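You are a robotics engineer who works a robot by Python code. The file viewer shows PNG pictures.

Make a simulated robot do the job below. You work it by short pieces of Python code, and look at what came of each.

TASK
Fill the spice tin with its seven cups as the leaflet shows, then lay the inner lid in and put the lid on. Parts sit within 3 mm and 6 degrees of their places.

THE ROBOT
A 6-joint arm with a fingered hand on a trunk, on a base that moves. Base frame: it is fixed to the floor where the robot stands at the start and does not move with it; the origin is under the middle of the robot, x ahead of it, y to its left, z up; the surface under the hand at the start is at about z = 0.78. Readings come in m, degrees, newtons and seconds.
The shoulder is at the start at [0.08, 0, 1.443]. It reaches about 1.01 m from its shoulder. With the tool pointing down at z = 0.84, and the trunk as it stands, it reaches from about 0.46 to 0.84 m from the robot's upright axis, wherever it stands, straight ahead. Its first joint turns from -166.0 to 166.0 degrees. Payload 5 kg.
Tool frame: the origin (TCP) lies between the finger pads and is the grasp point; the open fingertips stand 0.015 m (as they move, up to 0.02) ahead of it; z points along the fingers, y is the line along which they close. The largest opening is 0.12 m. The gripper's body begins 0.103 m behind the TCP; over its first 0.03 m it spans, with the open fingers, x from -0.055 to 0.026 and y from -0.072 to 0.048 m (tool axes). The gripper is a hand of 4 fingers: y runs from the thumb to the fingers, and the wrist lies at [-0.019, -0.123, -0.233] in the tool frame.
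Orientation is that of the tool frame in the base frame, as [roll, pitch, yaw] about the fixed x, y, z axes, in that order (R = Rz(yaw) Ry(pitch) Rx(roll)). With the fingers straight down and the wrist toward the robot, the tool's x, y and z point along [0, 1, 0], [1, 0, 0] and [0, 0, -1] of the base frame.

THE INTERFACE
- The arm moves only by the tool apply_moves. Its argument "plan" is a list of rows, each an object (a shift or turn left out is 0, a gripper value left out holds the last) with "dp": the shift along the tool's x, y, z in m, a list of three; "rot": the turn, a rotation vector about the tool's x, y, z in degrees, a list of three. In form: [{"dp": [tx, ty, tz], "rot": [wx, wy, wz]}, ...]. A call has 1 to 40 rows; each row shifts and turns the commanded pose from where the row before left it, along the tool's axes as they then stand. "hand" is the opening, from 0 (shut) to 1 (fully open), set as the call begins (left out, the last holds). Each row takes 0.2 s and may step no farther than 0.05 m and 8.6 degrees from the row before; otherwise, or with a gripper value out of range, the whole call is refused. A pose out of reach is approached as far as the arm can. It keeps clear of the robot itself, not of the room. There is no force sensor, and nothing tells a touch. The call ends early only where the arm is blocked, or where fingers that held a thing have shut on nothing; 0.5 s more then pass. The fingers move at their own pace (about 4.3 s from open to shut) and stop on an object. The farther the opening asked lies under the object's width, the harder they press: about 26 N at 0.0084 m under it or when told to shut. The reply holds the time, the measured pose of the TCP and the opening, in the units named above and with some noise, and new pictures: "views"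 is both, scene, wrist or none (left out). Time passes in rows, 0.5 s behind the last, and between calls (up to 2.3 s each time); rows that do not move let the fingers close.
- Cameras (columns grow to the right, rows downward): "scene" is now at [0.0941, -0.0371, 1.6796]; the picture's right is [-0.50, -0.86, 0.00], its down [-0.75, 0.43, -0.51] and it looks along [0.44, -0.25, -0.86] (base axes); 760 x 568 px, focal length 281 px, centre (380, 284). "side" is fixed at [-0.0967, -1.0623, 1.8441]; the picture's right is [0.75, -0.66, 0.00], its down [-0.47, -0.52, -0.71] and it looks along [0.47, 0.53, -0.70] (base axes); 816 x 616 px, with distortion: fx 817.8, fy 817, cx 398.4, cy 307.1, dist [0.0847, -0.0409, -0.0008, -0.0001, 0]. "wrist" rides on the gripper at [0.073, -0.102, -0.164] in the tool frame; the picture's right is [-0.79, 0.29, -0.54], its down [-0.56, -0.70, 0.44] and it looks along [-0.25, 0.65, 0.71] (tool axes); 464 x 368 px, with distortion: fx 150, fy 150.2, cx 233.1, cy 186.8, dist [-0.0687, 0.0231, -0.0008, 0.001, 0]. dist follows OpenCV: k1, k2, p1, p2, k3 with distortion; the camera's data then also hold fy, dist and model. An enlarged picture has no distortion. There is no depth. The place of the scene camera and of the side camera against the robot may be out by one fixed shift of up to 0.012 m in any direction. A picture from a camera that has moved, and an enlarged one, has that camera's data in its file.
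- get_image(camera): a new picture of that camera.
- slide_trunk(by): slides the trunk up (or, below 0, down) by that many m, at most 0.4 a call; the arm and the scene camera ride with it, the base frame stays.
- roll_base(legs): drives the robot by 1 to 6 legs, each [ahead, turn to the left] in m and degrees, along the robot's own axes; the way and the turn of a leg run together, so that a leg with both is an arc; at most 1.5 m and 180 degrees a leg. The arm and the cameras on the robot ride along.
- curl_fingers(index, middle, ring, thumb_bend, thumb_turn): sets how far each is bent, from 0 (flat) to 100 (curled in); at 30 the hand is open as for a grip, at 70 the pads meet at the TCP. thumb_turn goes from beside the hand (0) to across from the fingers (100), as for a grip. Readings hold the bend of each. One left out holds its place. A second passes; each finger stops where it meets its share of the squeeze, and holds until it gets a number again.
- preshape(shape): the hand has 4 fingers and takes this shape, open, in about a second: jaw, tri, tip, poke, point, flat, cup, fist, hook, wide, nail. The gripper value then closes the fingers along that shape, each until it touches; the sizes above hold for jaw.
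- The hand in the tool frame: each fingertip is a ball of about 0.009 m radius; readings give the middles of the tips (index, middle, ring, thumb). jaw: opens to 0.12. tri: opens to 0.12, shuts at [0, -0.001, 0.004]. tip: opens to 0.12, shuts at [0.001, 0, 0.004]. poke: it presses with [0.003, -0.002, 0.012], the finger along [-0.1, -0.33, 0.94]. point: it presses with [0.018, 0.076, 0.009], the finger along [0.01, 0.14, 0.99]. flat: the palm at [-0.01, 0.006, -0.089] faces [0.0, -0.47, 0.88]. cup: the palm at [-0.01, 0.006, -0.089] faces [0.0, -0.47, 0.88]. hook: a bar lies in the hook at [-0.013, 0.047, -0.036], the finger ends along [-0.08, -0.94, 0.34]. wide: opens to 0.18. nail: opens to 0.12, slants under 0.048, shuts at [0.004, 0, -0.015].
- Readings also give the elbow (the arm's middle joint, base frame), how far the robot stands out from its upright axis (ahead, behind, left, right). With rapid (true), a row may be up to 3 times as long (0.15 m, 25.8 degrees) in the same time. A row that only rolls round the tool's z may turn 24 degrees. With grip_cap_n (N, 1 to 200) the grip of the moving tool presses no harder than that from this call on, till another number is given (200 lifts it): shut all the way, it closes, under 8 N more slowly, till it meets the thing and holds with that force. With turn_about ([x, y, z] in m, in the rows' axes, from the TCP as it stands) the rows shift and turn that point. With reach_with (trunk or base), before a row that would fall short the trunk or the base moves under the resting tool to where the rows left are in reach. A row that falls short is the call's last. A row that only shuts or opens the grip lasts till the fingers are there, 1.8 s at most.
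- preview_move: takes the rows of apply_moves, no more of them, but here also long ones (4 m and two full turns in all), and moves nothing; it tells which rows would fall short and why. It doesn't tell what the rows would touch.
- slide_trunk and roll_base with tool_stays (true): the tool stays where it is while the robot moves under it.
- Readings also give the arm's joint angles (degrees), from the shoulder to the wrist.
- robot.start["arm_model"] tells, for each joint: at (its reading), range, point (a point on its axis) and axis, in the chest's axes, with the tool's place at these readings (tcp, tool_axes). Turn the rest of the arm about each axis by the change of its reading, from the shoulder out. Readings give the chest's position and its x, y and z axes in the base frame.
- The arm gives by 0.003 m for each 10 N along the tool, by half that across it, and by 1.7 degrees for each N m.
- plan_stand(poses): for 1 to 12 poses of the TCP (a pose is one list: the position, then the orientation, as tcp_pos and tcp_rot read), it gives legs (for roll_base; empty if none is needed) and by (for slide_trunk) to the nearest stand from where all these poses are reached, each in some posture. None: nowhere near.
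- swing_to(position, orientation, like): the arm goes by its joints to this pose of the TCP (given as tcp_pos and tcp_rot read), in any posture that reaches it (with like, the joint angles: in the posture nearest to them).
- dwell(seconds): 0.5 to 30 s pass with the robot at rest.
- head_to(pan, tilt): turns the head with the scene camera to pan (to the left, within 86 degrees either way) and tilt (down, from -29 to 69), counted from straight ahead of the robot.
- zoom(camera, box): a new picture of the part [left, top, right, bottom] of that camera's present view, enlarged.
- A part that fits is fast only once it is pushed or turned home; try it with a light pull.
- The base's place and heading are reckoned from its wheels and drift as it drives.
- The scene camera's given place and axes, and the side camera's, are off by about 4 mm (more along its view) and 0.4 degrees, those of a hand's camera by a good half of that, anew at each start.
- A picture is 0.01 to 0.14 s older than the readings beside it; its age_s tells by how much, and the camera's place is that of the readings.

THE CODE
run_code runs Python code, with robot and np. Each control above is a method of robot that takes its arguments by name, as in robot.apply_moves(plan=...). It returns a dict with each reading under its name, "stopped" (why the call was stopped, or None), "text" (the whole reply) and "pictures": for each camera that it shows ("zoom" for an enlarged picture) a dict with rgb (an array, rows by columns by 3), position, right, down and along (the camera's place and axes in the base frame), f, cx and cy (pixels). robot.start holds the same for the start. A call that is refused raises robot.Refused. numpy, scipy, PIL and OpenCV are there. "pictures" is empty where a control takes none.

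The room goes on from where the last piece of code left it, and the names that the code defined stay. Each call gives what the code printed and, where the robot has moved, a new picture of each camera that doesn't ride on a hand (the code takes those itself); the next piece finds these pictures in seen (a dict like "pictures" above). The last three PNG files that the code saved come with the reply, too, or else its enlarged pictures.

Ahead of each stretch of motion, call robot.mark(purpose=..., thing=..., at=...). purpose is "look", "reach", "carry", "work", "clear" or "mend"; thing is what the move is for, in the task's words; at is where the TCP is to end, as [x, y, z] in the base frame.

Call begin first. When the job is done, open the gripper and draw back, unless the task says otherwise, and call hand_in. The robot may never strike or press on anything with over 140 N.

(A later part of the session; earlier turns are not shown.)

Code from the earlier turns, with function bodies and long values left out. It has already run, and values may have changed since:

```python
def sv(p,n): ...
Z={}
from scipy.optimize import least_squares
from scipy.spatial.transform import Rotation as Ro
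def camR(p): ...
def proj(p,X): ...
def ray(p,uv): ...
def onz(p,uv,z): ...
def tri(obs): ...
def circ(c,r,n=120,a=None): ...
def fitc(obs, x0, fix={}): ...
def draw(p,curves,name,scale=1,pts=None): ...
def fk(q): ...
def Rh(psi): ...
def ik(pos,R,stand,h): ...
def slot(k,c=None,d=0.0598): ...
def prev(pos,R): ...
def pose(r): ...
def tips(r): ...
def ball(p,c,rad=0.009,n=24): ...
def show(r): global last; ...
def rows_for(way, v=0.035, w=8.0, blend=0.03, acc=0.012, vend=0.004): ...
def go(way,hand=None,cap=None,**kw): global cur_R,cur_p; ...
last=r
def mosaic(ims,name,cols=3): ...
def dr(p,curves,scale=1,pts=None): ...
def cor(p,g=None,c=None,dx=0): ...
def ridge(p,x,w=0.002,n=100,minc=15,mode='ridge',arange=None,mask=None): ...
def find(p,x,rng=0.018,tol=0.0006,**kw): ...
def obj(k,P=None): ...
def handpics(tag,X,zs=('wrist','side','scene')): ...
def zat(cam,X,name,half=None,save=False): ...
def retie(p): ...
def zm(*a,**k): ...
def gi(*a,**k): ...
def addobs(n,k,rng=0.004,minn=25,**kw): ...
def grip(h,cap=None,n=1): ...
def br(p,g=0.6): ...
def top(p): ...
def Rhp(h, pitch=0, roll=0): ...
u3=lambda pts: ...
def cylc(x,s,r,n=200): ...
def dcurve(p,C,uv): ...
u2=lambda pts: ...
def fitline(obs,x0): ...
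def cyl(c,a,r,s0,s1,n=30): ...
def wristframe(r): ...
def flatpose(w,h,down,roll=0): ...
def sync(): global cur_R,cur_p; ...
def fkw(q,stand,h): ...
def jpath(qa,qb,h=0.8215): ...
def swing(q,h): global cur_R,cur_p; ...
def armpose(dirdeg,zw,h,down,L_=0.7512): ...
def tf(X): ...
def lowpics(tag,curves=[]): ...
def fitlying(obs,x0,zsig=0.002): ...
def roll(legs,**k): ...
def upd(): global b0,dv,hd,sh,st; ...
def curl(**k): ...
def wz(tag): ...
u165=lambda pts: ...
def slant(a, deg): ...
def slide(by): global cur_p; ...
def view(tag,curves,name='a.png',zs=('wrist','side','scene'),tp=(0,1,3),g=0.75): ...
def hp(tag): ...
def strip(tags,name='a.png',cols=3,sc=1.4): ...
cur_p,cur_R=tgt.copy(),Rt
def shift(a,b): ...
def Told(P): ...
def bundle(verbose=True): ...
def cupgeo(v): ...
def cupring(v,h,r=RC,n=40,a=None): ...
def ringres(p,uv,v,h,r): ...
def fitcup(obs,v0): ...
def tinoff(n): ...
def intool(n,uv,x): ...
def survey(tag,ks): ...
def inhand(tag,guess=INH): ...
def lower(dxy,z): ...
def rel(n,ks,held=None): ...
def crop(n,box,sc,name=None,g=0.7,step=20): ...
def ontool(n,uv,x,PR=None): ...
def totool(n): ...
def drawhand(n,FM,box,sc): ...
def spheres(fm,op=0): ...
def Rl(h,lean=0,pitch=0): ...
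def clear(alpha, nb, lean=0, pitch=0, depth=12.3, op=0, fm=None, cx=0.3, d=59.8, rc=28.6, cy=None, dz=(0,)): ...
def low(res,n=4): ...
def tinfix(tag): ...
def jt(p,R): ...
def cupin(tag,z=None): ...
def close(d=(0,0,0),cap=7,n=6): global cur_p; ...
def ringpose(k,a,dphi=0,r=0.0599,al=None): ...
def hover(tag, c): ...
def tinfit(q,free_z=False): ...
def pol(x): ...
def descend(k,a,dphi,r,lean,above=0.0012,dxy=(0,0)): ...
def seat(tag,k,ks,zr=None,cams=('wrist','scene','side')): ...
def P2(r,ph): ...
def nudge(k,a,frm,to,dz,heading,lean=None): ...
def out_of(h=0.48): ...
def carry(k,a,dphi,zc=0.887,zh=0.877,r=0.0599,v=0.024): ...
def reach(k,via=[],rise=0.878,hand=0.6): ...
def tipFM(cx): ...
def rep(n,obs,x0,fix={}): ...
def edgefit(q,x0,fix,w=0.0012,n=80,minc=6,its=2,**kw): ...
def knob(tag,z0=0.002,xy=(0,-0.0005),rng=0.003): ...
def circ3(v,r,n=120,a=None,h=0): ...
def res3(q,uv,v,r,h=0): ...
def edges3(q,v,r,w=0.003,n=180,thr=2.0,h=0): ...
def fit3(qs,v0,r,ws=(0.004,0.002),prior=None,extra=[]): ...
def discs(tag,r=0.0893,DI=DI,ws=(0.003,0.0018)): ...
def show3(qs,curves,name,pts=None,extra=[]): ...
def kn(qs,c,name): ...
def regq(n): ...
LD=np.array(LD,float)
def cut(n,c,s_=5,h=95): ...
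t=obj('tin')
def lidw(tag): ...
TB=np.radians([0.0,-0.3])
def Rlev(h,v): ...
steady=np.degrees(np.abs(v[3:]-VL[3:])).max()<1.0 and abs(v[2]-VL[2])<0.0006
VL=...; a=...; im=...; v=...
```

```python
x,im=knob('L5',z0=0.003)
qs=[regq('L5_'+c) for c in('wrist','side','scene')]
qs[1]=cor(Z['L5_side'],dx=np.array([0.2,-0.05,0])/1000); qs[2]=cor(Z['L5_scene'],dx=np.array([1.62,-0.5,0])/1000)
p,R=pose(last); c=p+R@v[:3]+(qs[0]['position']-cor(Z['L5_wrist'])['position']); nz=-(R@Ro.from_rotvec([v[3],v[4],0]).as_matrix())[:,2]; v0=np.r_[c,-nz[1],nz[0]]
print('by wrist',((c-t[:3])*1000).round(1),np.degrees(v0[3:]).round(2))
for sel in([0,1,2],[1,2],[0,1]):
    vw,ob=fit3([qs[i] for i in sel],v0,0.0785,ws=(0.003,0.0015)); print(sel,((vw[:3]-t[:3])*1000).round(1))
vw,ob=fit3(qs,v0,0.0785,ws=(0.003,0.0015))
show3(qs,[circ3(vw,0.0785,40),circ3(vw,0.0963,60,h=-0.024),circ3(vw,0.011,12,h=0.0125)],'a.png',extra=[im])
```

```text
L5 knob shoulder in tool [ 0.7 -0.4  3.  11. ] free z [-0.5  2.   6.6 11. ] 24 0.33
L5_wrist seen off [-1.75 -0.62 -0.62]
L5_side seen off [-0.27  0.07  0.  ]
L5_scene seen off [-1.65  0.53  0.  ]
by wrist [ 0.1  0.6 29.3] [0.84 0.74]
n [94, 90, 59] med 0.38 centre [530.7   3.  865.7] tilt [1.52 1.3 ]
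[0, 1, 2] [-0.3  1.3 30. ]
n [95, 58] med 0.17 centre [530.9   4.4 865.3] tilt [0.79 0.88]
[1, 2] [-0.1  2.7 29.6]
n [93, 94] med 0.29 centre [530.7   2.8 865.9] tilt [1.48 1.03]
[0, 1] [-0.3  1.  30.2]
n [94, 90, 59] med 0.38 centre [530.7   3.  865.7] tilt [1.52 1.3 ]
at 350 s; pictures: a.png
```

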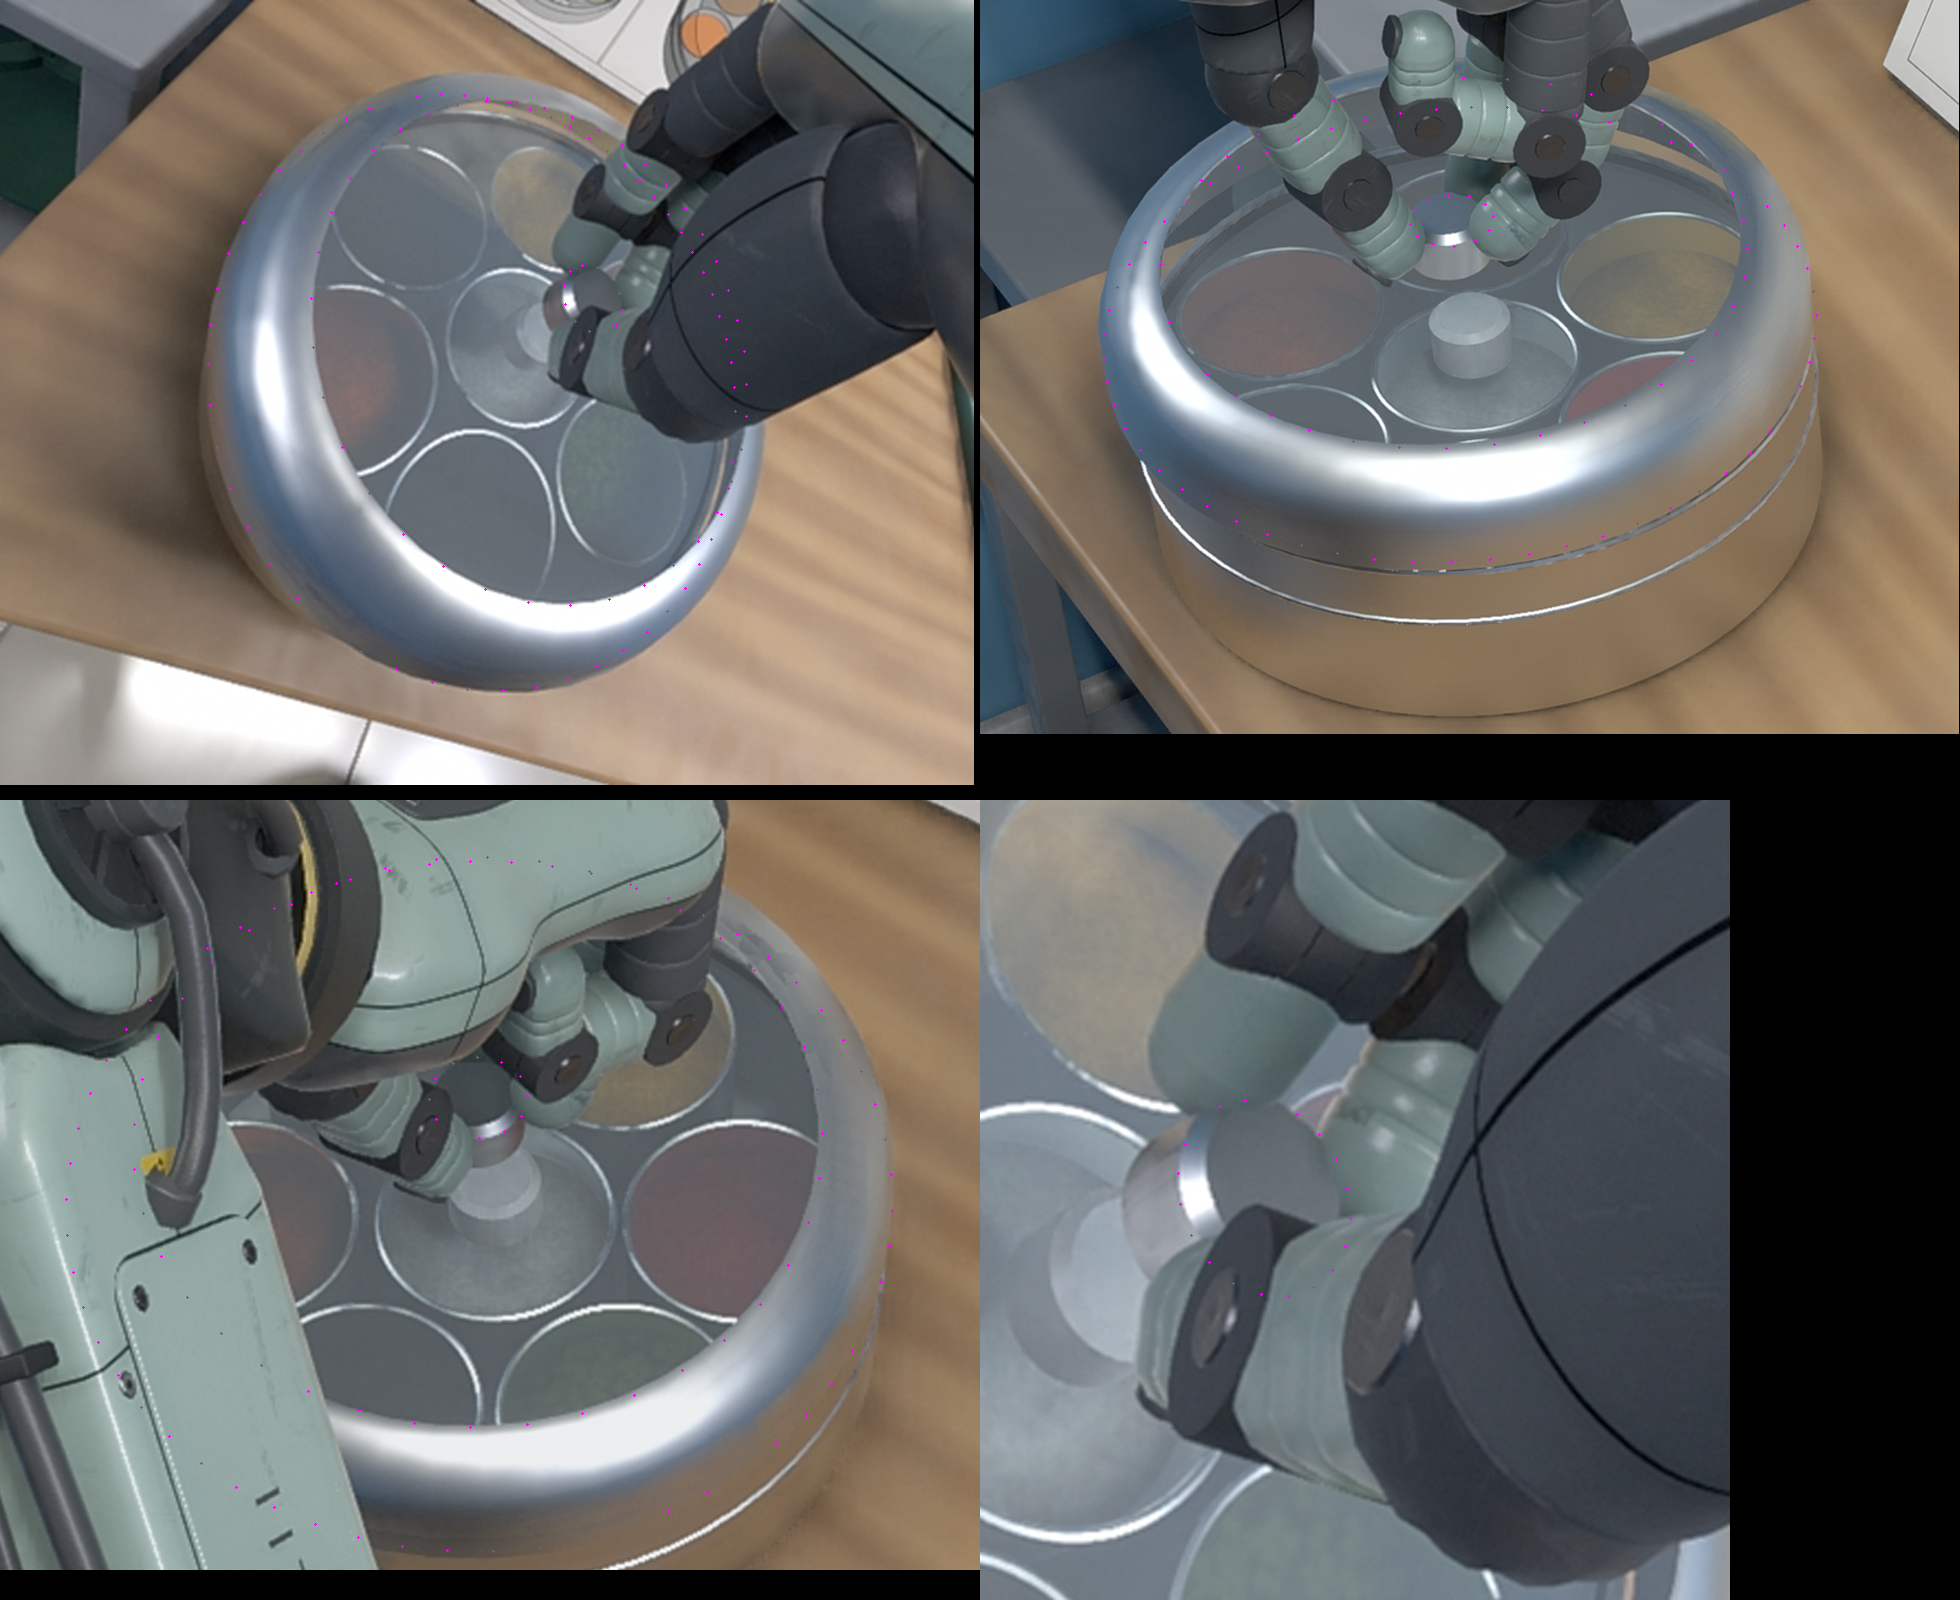

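```python
def lidfit(qs,v0,ws=(0.003,0.0015,0.001)):
    x=np.r_[v0,[0.0785]*len(qs)]
    for w in ws:
        ob=[(q,edges3(q,x[:5],x[5+i],w,thr=4)) for i,q in enumerate(qs)]
        s=least_squares(lambda x:np.concatenate([res3(q,uv,x[:5],x[5+i]) for i,(q,uv) in enumerate(ob)]),x,x_scale=[.001]*3+[.01]*2+[.001]*len(qs),loss='cauchy',f_scale=0.3); x=s.x
    t=obj('tin'); print('n',[len(uv) for q,uv in ob],'med',np.median(abs(s.fun)).round(2),'off tin',((x[:3]-t[:3])*1000).round(1),'tilt',np.degrees(x[3:5]).round(2),'r',(x[5:]*1000).round(1)); return x,ob
for sel in([0,1],[1,2],[0,2],[0,1,2]): x,ob=lidfit([qs[i] for i in sel],vw)
kn(qs,x[:3]-[0,0,0.0005],'a.png')
show3(qs,[],'b.png',pts=[o[1] for o in ob])
```

```text
n [33, 80] med 0.1 off tin [-1.2  1.7 31.3] tilt [0.63 0.26] r [77.4 77.7]
n [78, 37] med 0.15 off tin [-2.6 -0.9 33.7] tilt [0.52 0.28] r [77.6 76.4]
n [29, 46] med 0.13 off tin [-0.2  0.8 30.2] tilt [0.74 0.16] r [78.3 76.9]
n [32, 82, 34] med 0.11 off tin [-1.2  1.6 31.4] tilt [0.63 0.25] r [77.4 77.7 78. ]
wrist px per mm 27.7
side px per mm 27.3
scene px per mm 27.8
at 350 s; pictures: a.png, b.png
```

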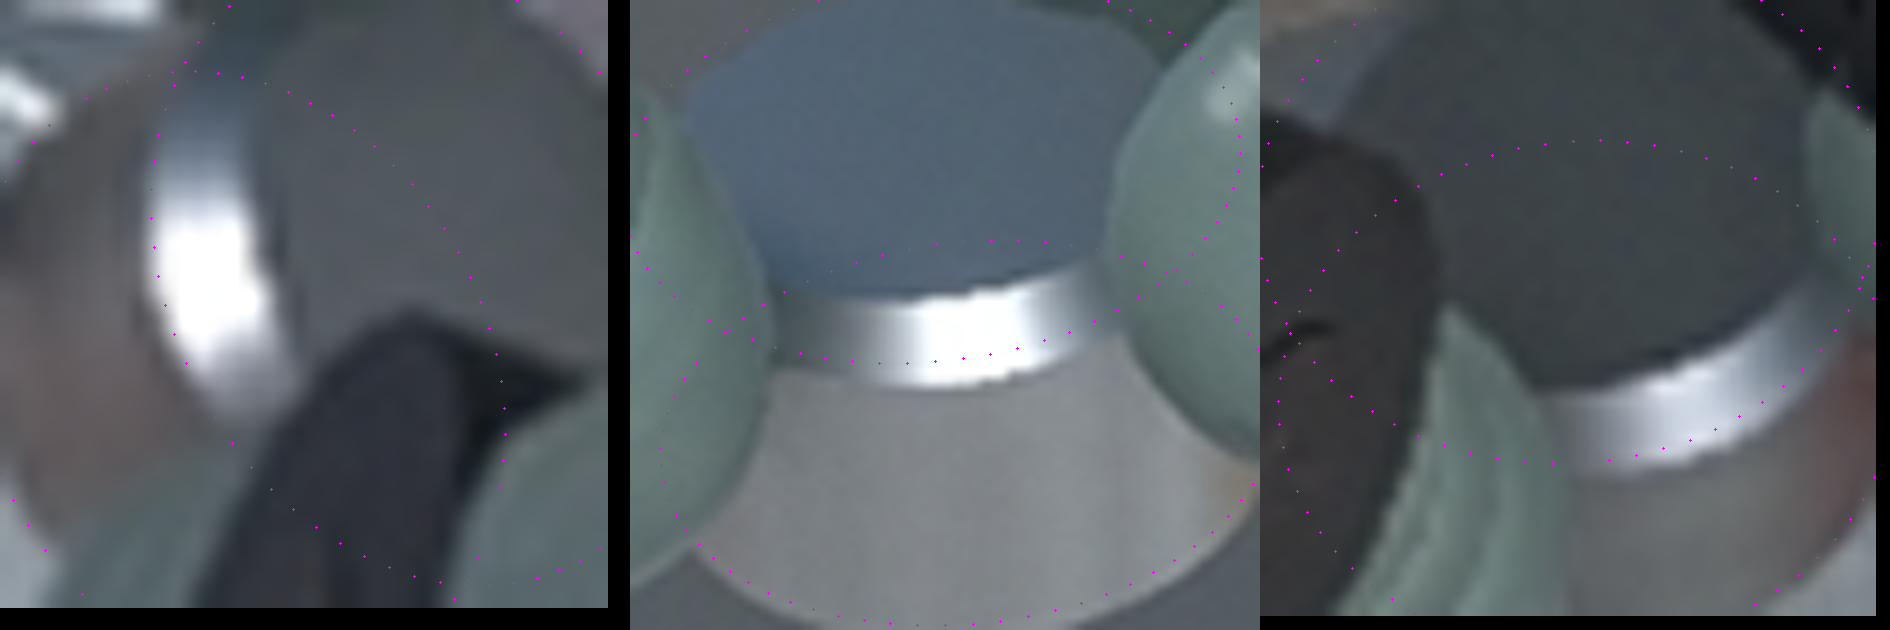

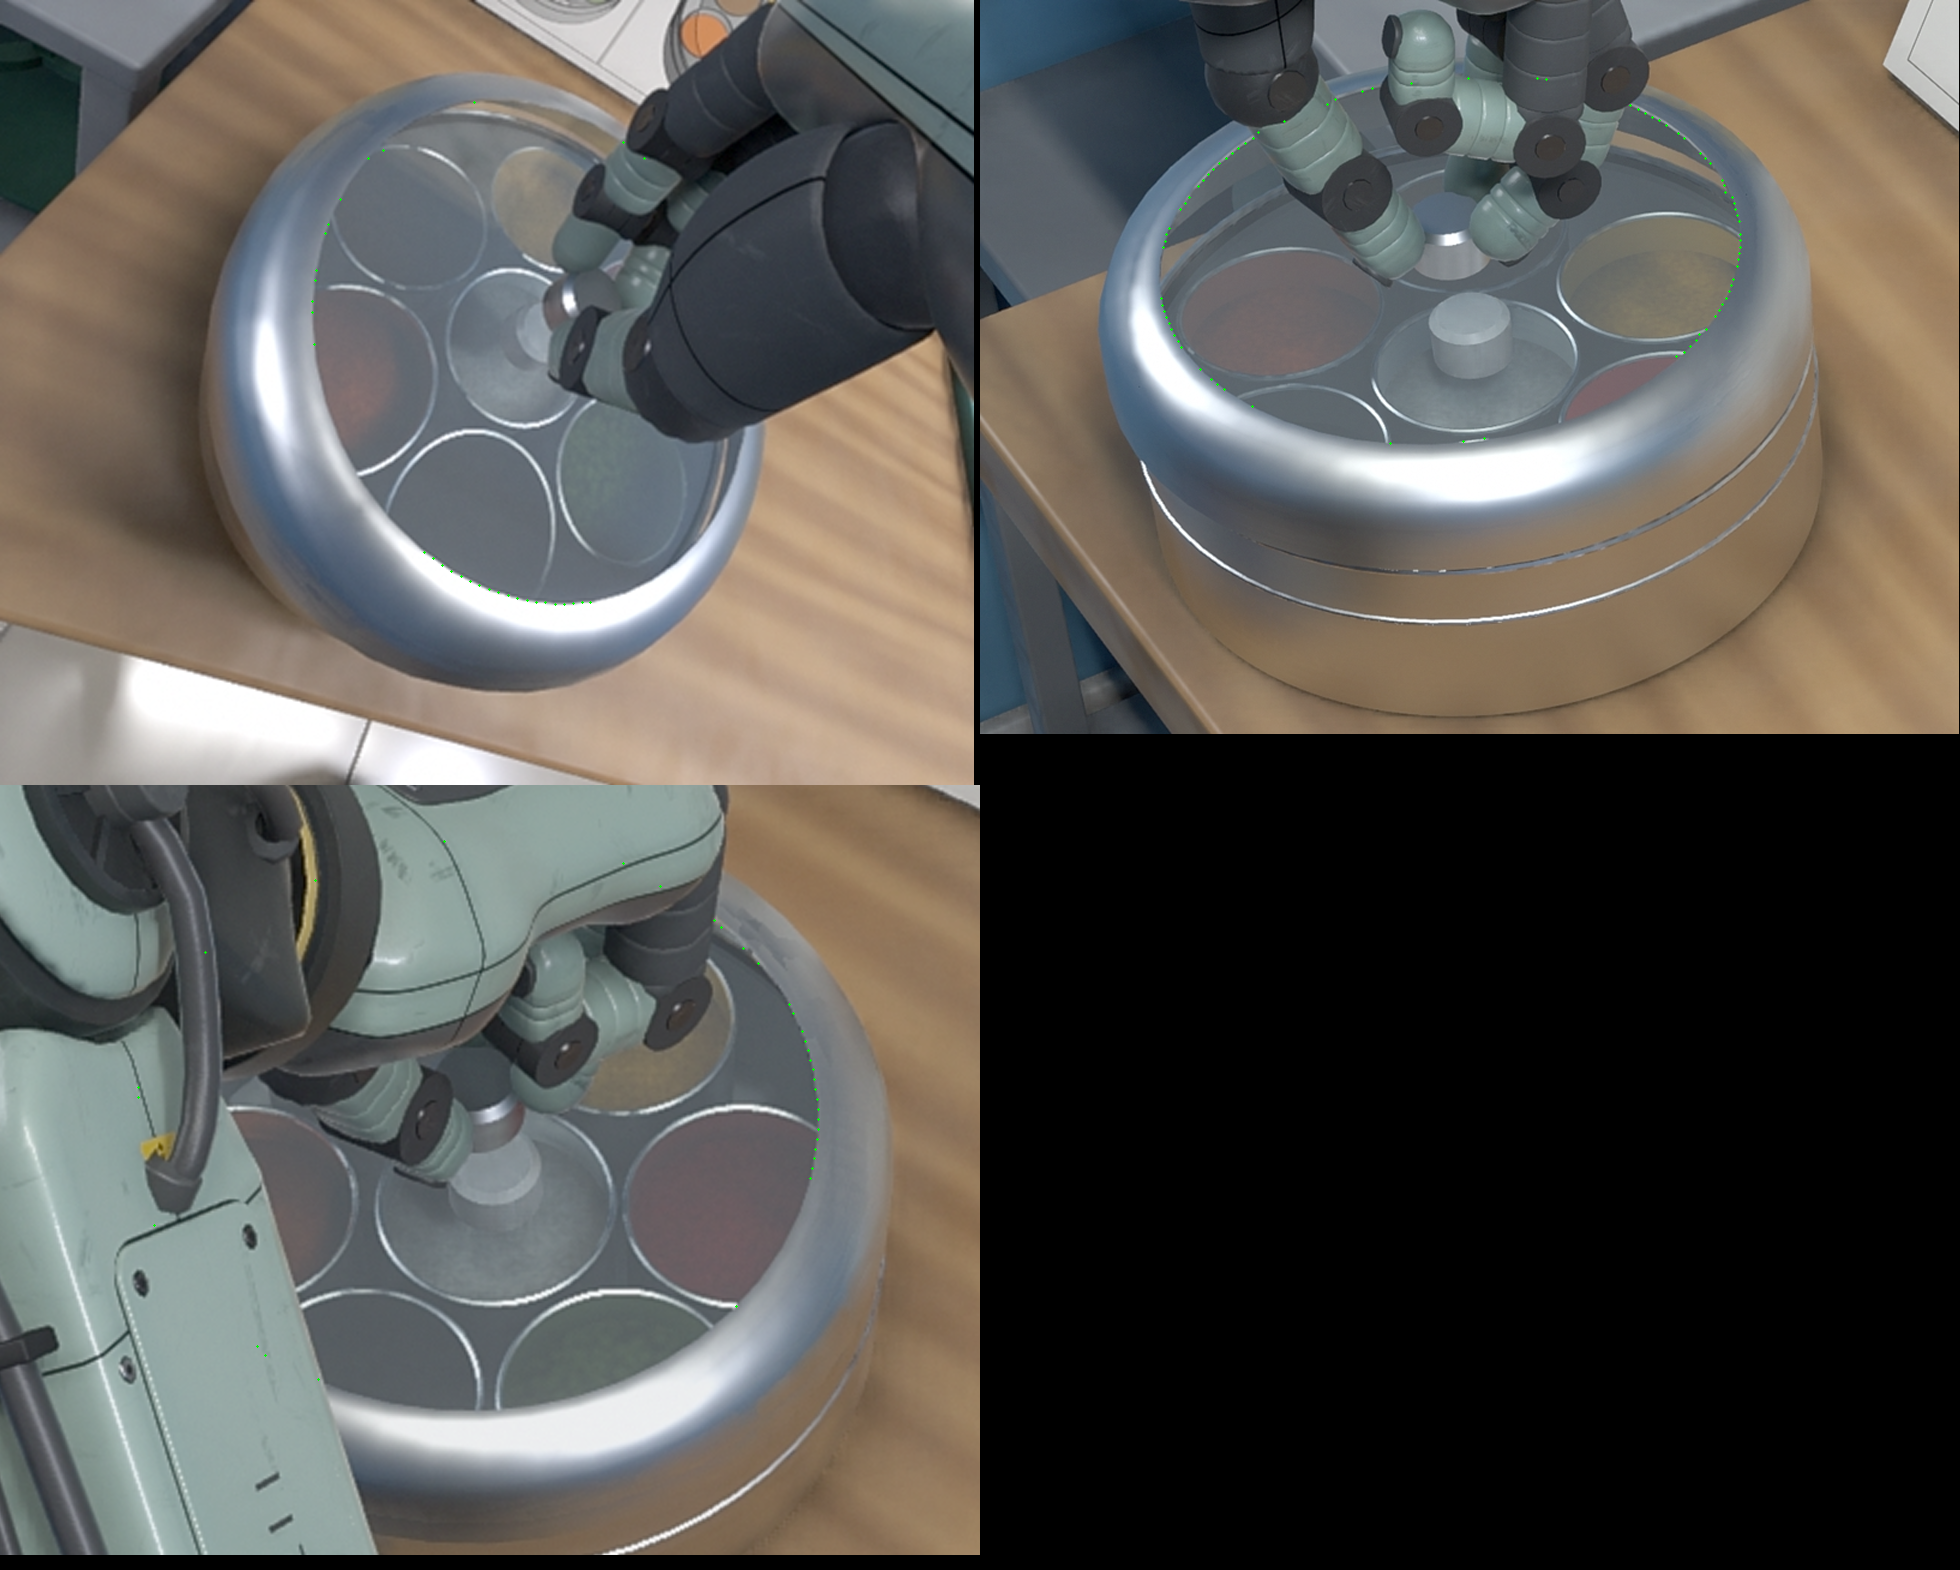

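```python
XL=x.copy()
def edgezooms(tag,x,hs=(-0.024,-0.027),angs=(-165,-120,-70,-35)):
    ims=[]
    for i,a in enumerate(angs):
        c=t[:3]+0.094*np.array([np.cos(np.radians(a)),np.sin(np.radians(a)),0])
        q=cor(zat('side',c[None],tag+'_e%d'%i,half=68),dx=np.array([0.2,-0.05,0])/1000); q['rgb']=br(q,0.8)
        u=proj(q,c[None])[0].astype(int); b=[u[0]-120,u[1]-90]; q['rgb']=q['rgb'][b[1]:b[1]+180,b[0]:b[0]+240]; q['cx']-=b[0]; q['cy']-=b[1]
        ims.append(dr(q,[circ3(x[:5],0.0955,90,h=h) for h in hs],4))
    return ims
mosaic(edgezooms('L5',XL),'a.png',2)
q=cor(Z['L3_side']); v3,ob=fit3([q],np.r_[LD+[0,0,0.012],np.radians([2.5,3])],0.0776,ws=(0.005,0.002),prior=lambda v:np.array([(v[2]-0.8262)*1e4]))
q['rgb']=br(q,0.8)
mosaic([dr(q,[circ3(v3,0.0776,40),circ3(v3,0.0955,90,h=-0.024),circ3(v3,0.0955,90,h=-0.027)],2.4)],'b.png',1)
```

```text
n [100] med 0.23 centre [ 714.9 -475.   826.2] tilt [3.01 3.18]
at 350 s; pictures: a.png, b.png
```

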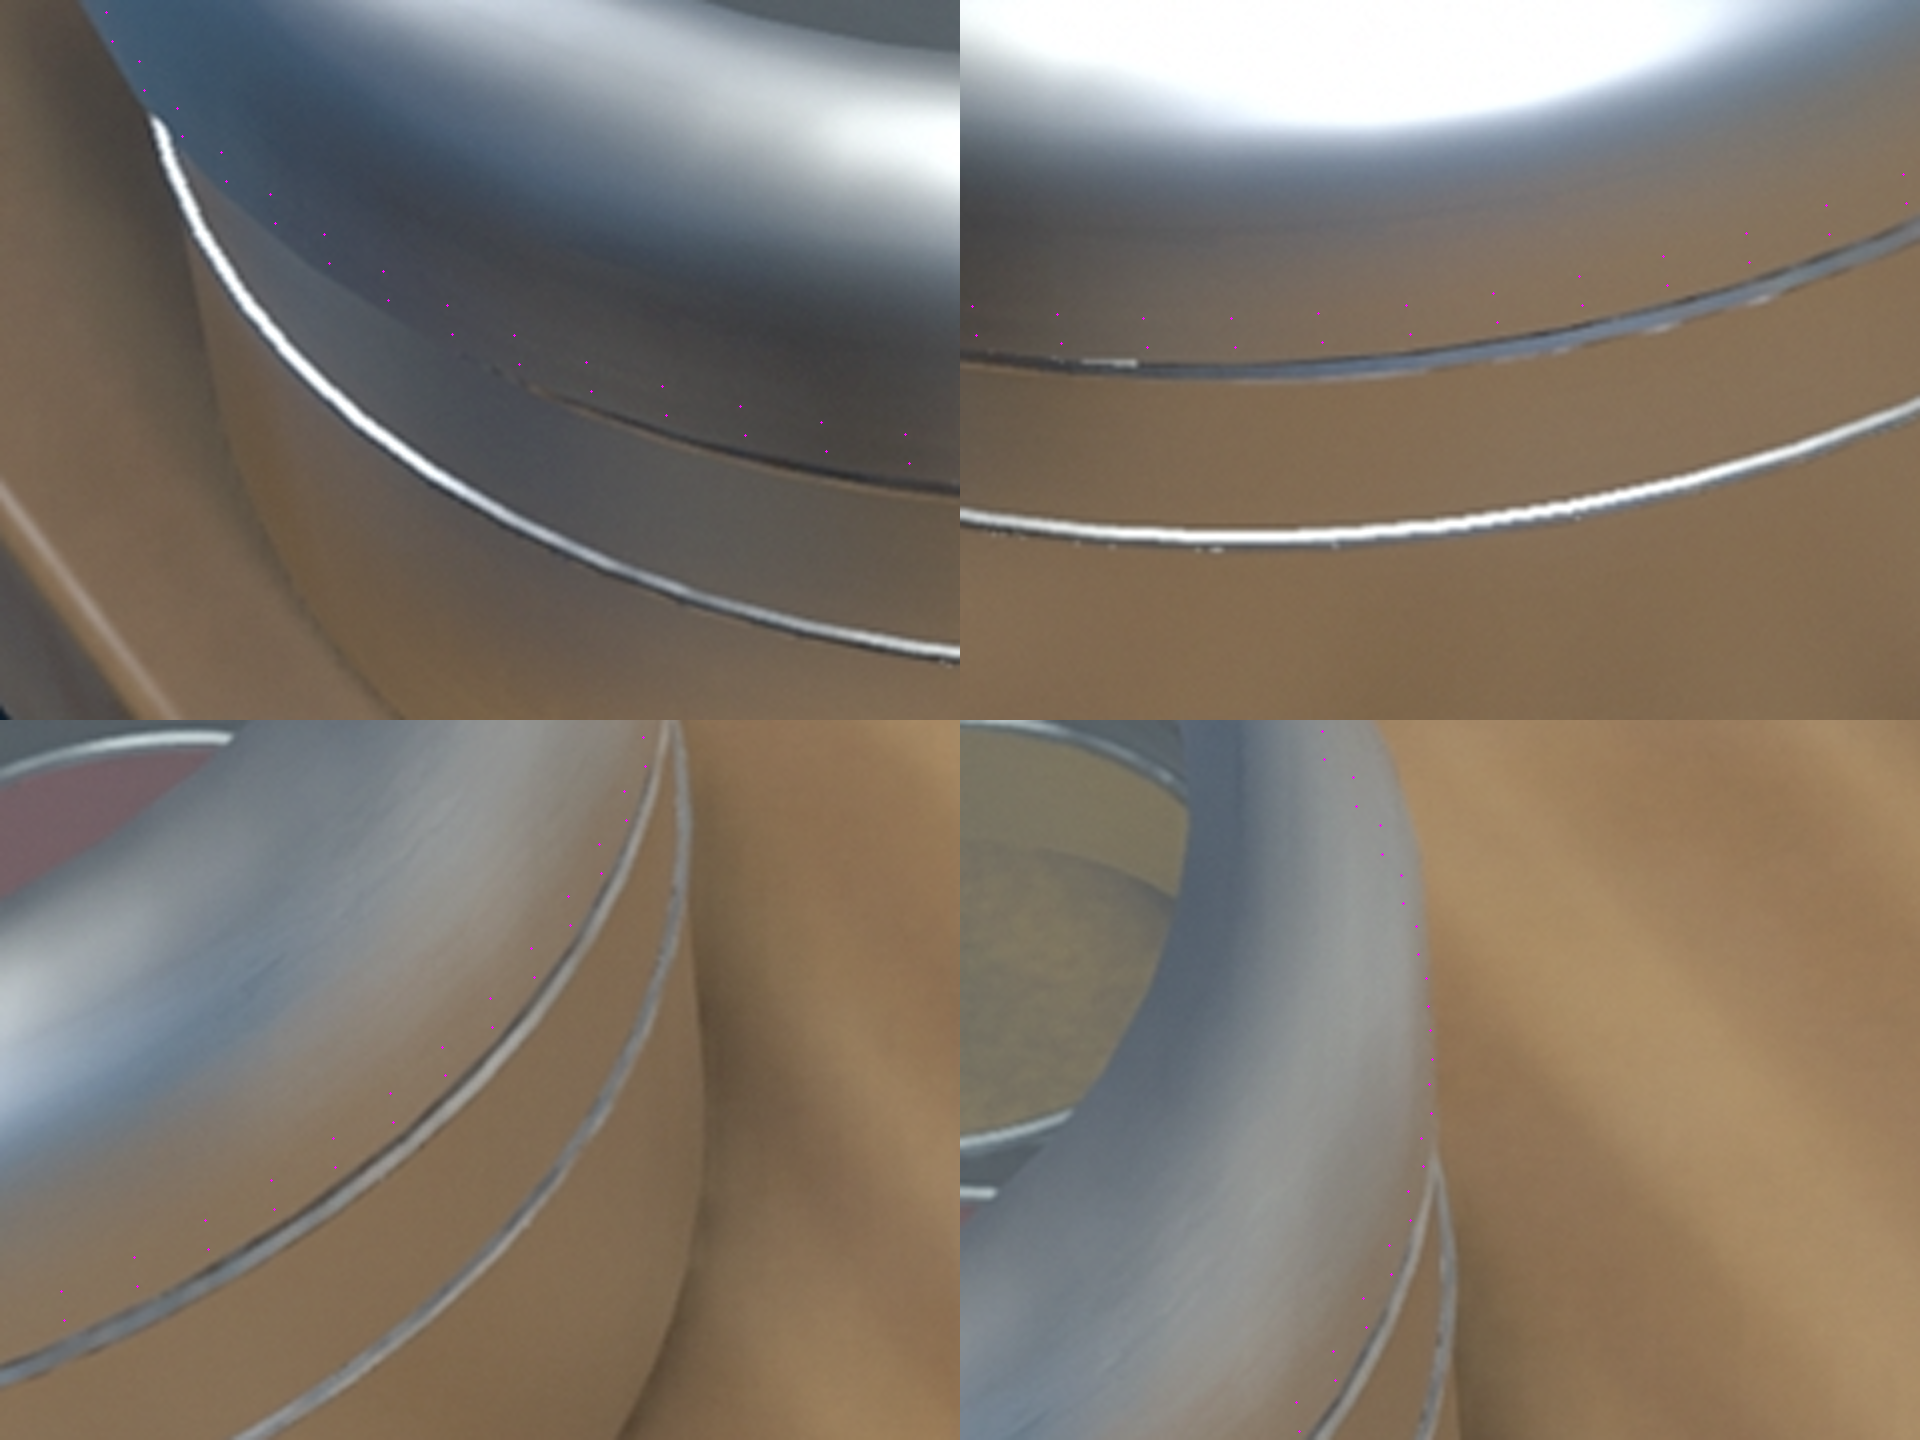

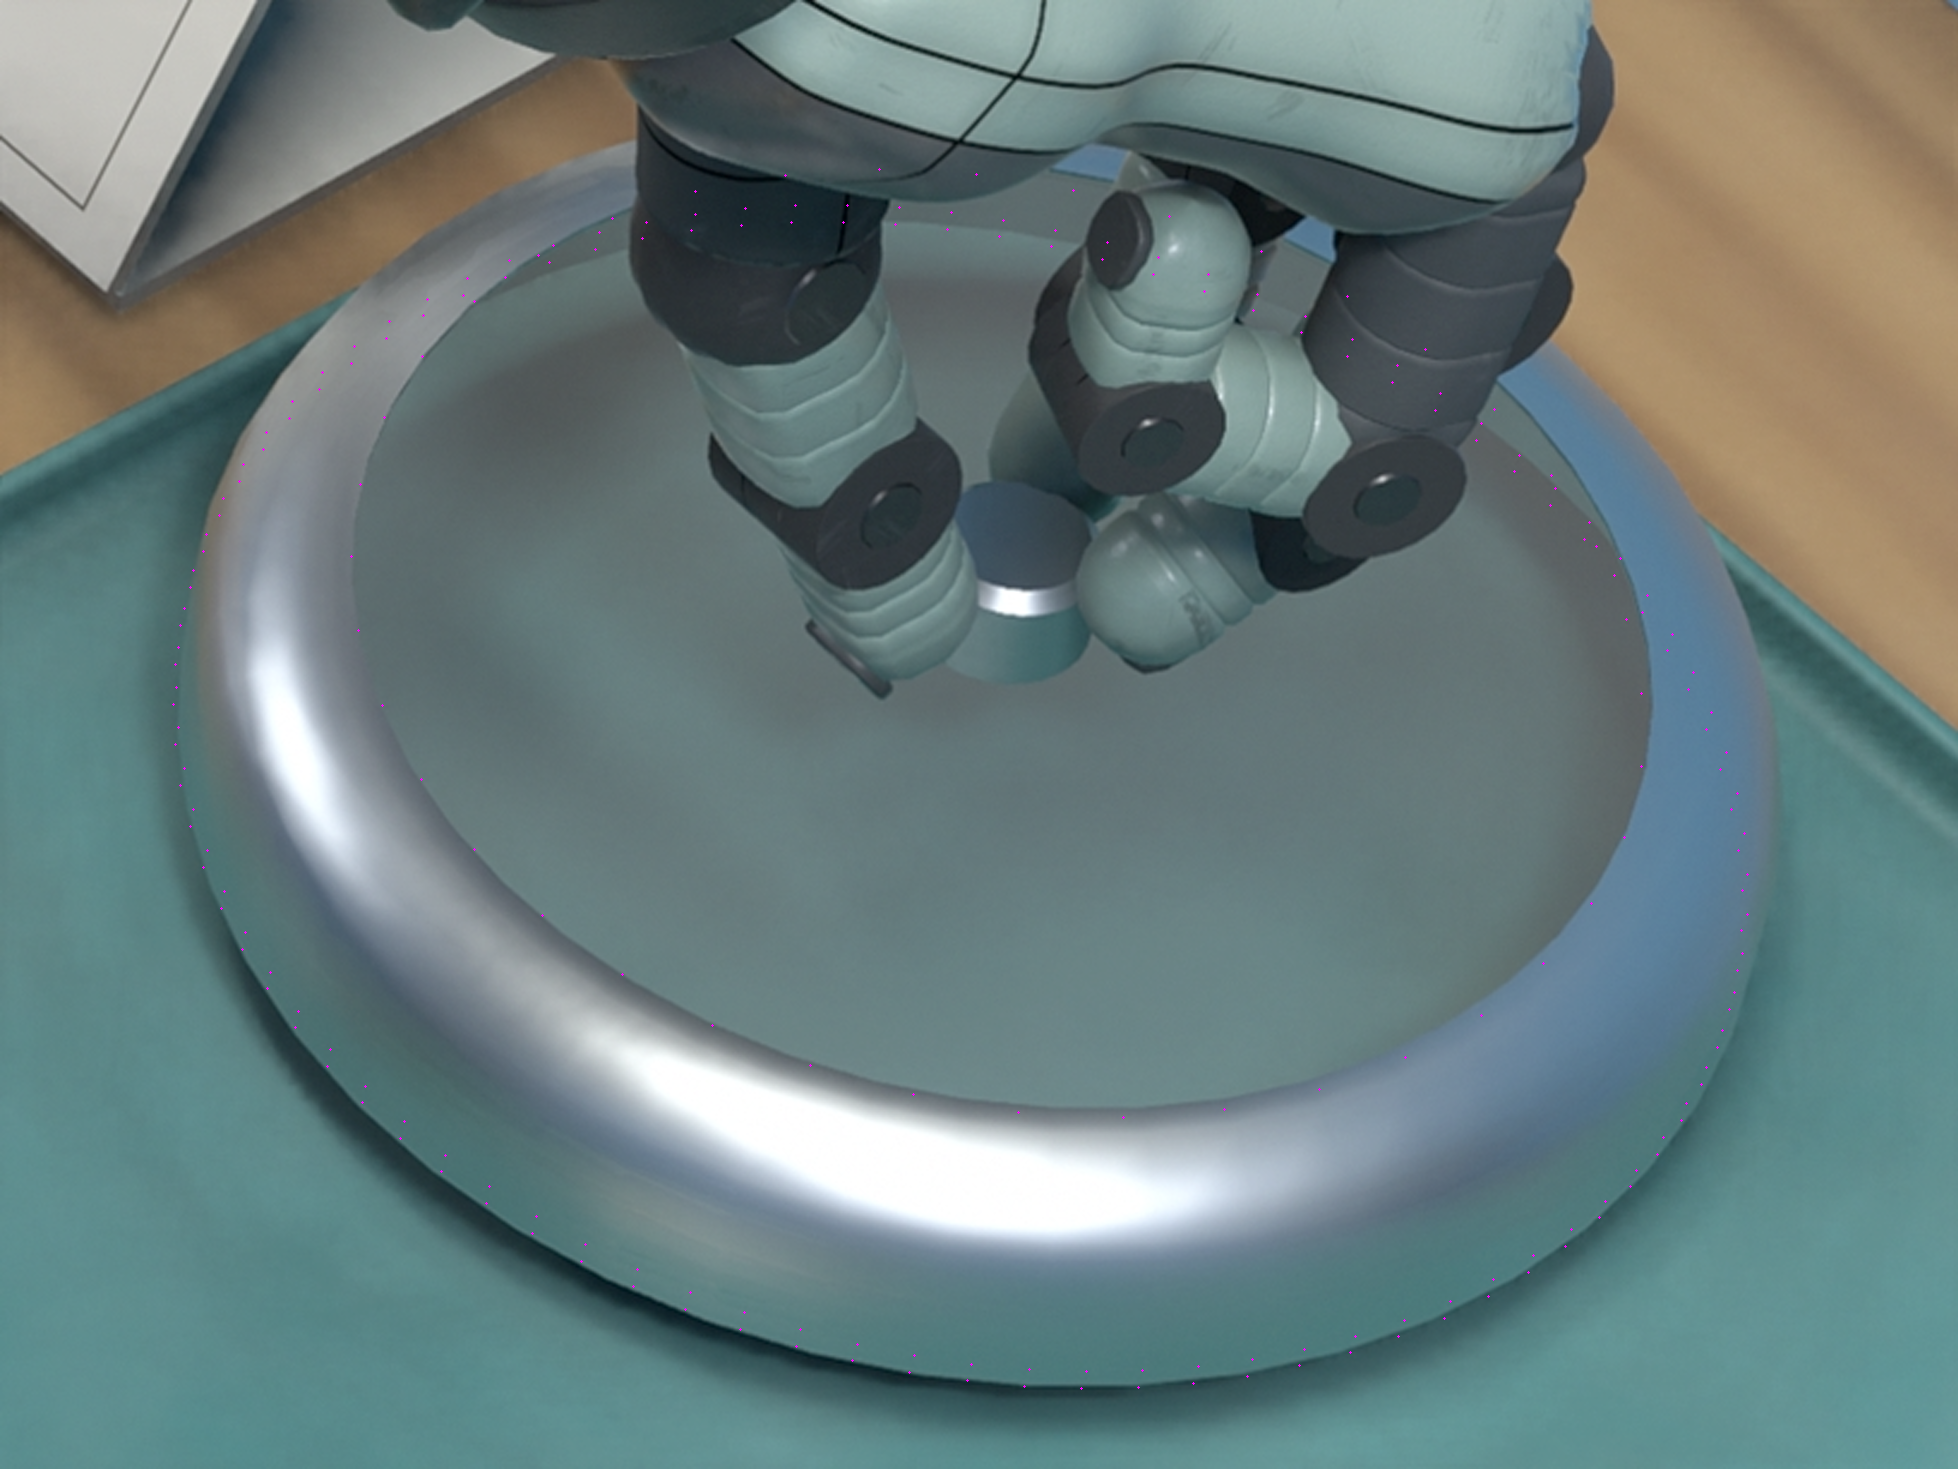

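```python
def lidmeas(tag,x0):
    t=obj('tin'); c=x0[:3]
    zat('wrist',np.r_[circ(c,0.102),circ(c-[0,0,0.035],0.102)],tag+'_wrist'); zat('side',np.r_[circ(t,0.105),circ(t+[0,0,0.03,0],0.1),circ(t-[0,0,0.04,0],0.1)],tag+'_side'); zat('scene',circ(t,0.105),tag+'_scene')
    qs=[regq(tag+'_'+c_) for c_ in('wrist','side','scene')]
    v,ob=fit3([totool(tag+'_wrist')],VT,0.0776,ws=(0.005,0.0025,0.0012))
    p,R=pose(Z[tag+'_wrist']['r']); c=p+R@v[:3]+(qs[0]['position']-cor(Z[tag+'_wrist'])['position']); nz=-(R@Ro.from_rotvec([v[3],v[4],0]).as_matrix())[:,2]; v0=np.r_[c,-nz[1],nz[0]]
    print('by wrist',((c-t[:3])*1000).round(1),np.degrees(v0[3:]).round(2))
    x,ob=lidfit(qs,v0,ws=(0.003,0.002,0.0015))
    return x,qs
VT=np.r_[0.001,0.0005,0.0165,np.radians([3,1.5])]
dR=Ro.from_rotvec(np.radians([-0.65,-0.35,0])).as_matrix()
cw_=XL[:3]; pn=cur_p+np.array([0.0008,-0.0014,-0.0025])+(dR-np.eye(3))@np.array([0,0,0.016])
robot.mark(purpose='carry',thing='lid',at=[float(pn[0]),float(pn[1]),0.866])
go([(pn,dR@cur_R)],v=0.0015,acc=0.0015)
XL,qs=lidmeas('L6',XL)
mosaic(edgezooms('L6',XL,hs=(-0.028,)),'a.png',2)
```

```text
3 rows
{'stopped': None, 't': 350.7, 'tcp_pos': [0.5277, 0.0005, 0.8824], 'tcp_rot': [177.0, 1.9, 78.4], 'grip_width': 0.0062, 'bend': [65.0, 68.0, 100.0, 68.0, 100.0], 'fingertips': [[0.0114, 0.0148, 0.0058], [-0.0115, 0.0132, 0.0045], [-0.0335, -0.0053, -0.0784], [0.0003, -0.0162, 0.0042]], 'joint angles': [-65.7, 12.0, 0.0, 113.4, -35.2, -101.2, 43.9]}
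  cmd [0.5283 0.001  0.8834] err mm [-0.6204 -0.5212 -0.9795]
L6_wrist seen off [-1.27 -0.04  0.79]
L6_side seen off [-0.28  0.1   0.  ]
L6_scene seen off [-1.71  0.48 -0.  ]
n [70] med 0.08 centre [ 2.   0.3 16.4] tilt [3.39 2.96]
by wrist [-0.6 -0.1 29.5] [1.12 0.17]
n [88, 132, 68] med 0.14 off tin [-0.7 -0.4 29.2] tilt [ 0.45 -0.27] r [77.5 77.7 77.9]
at 351 s; pictures: scene, side, a.png
```

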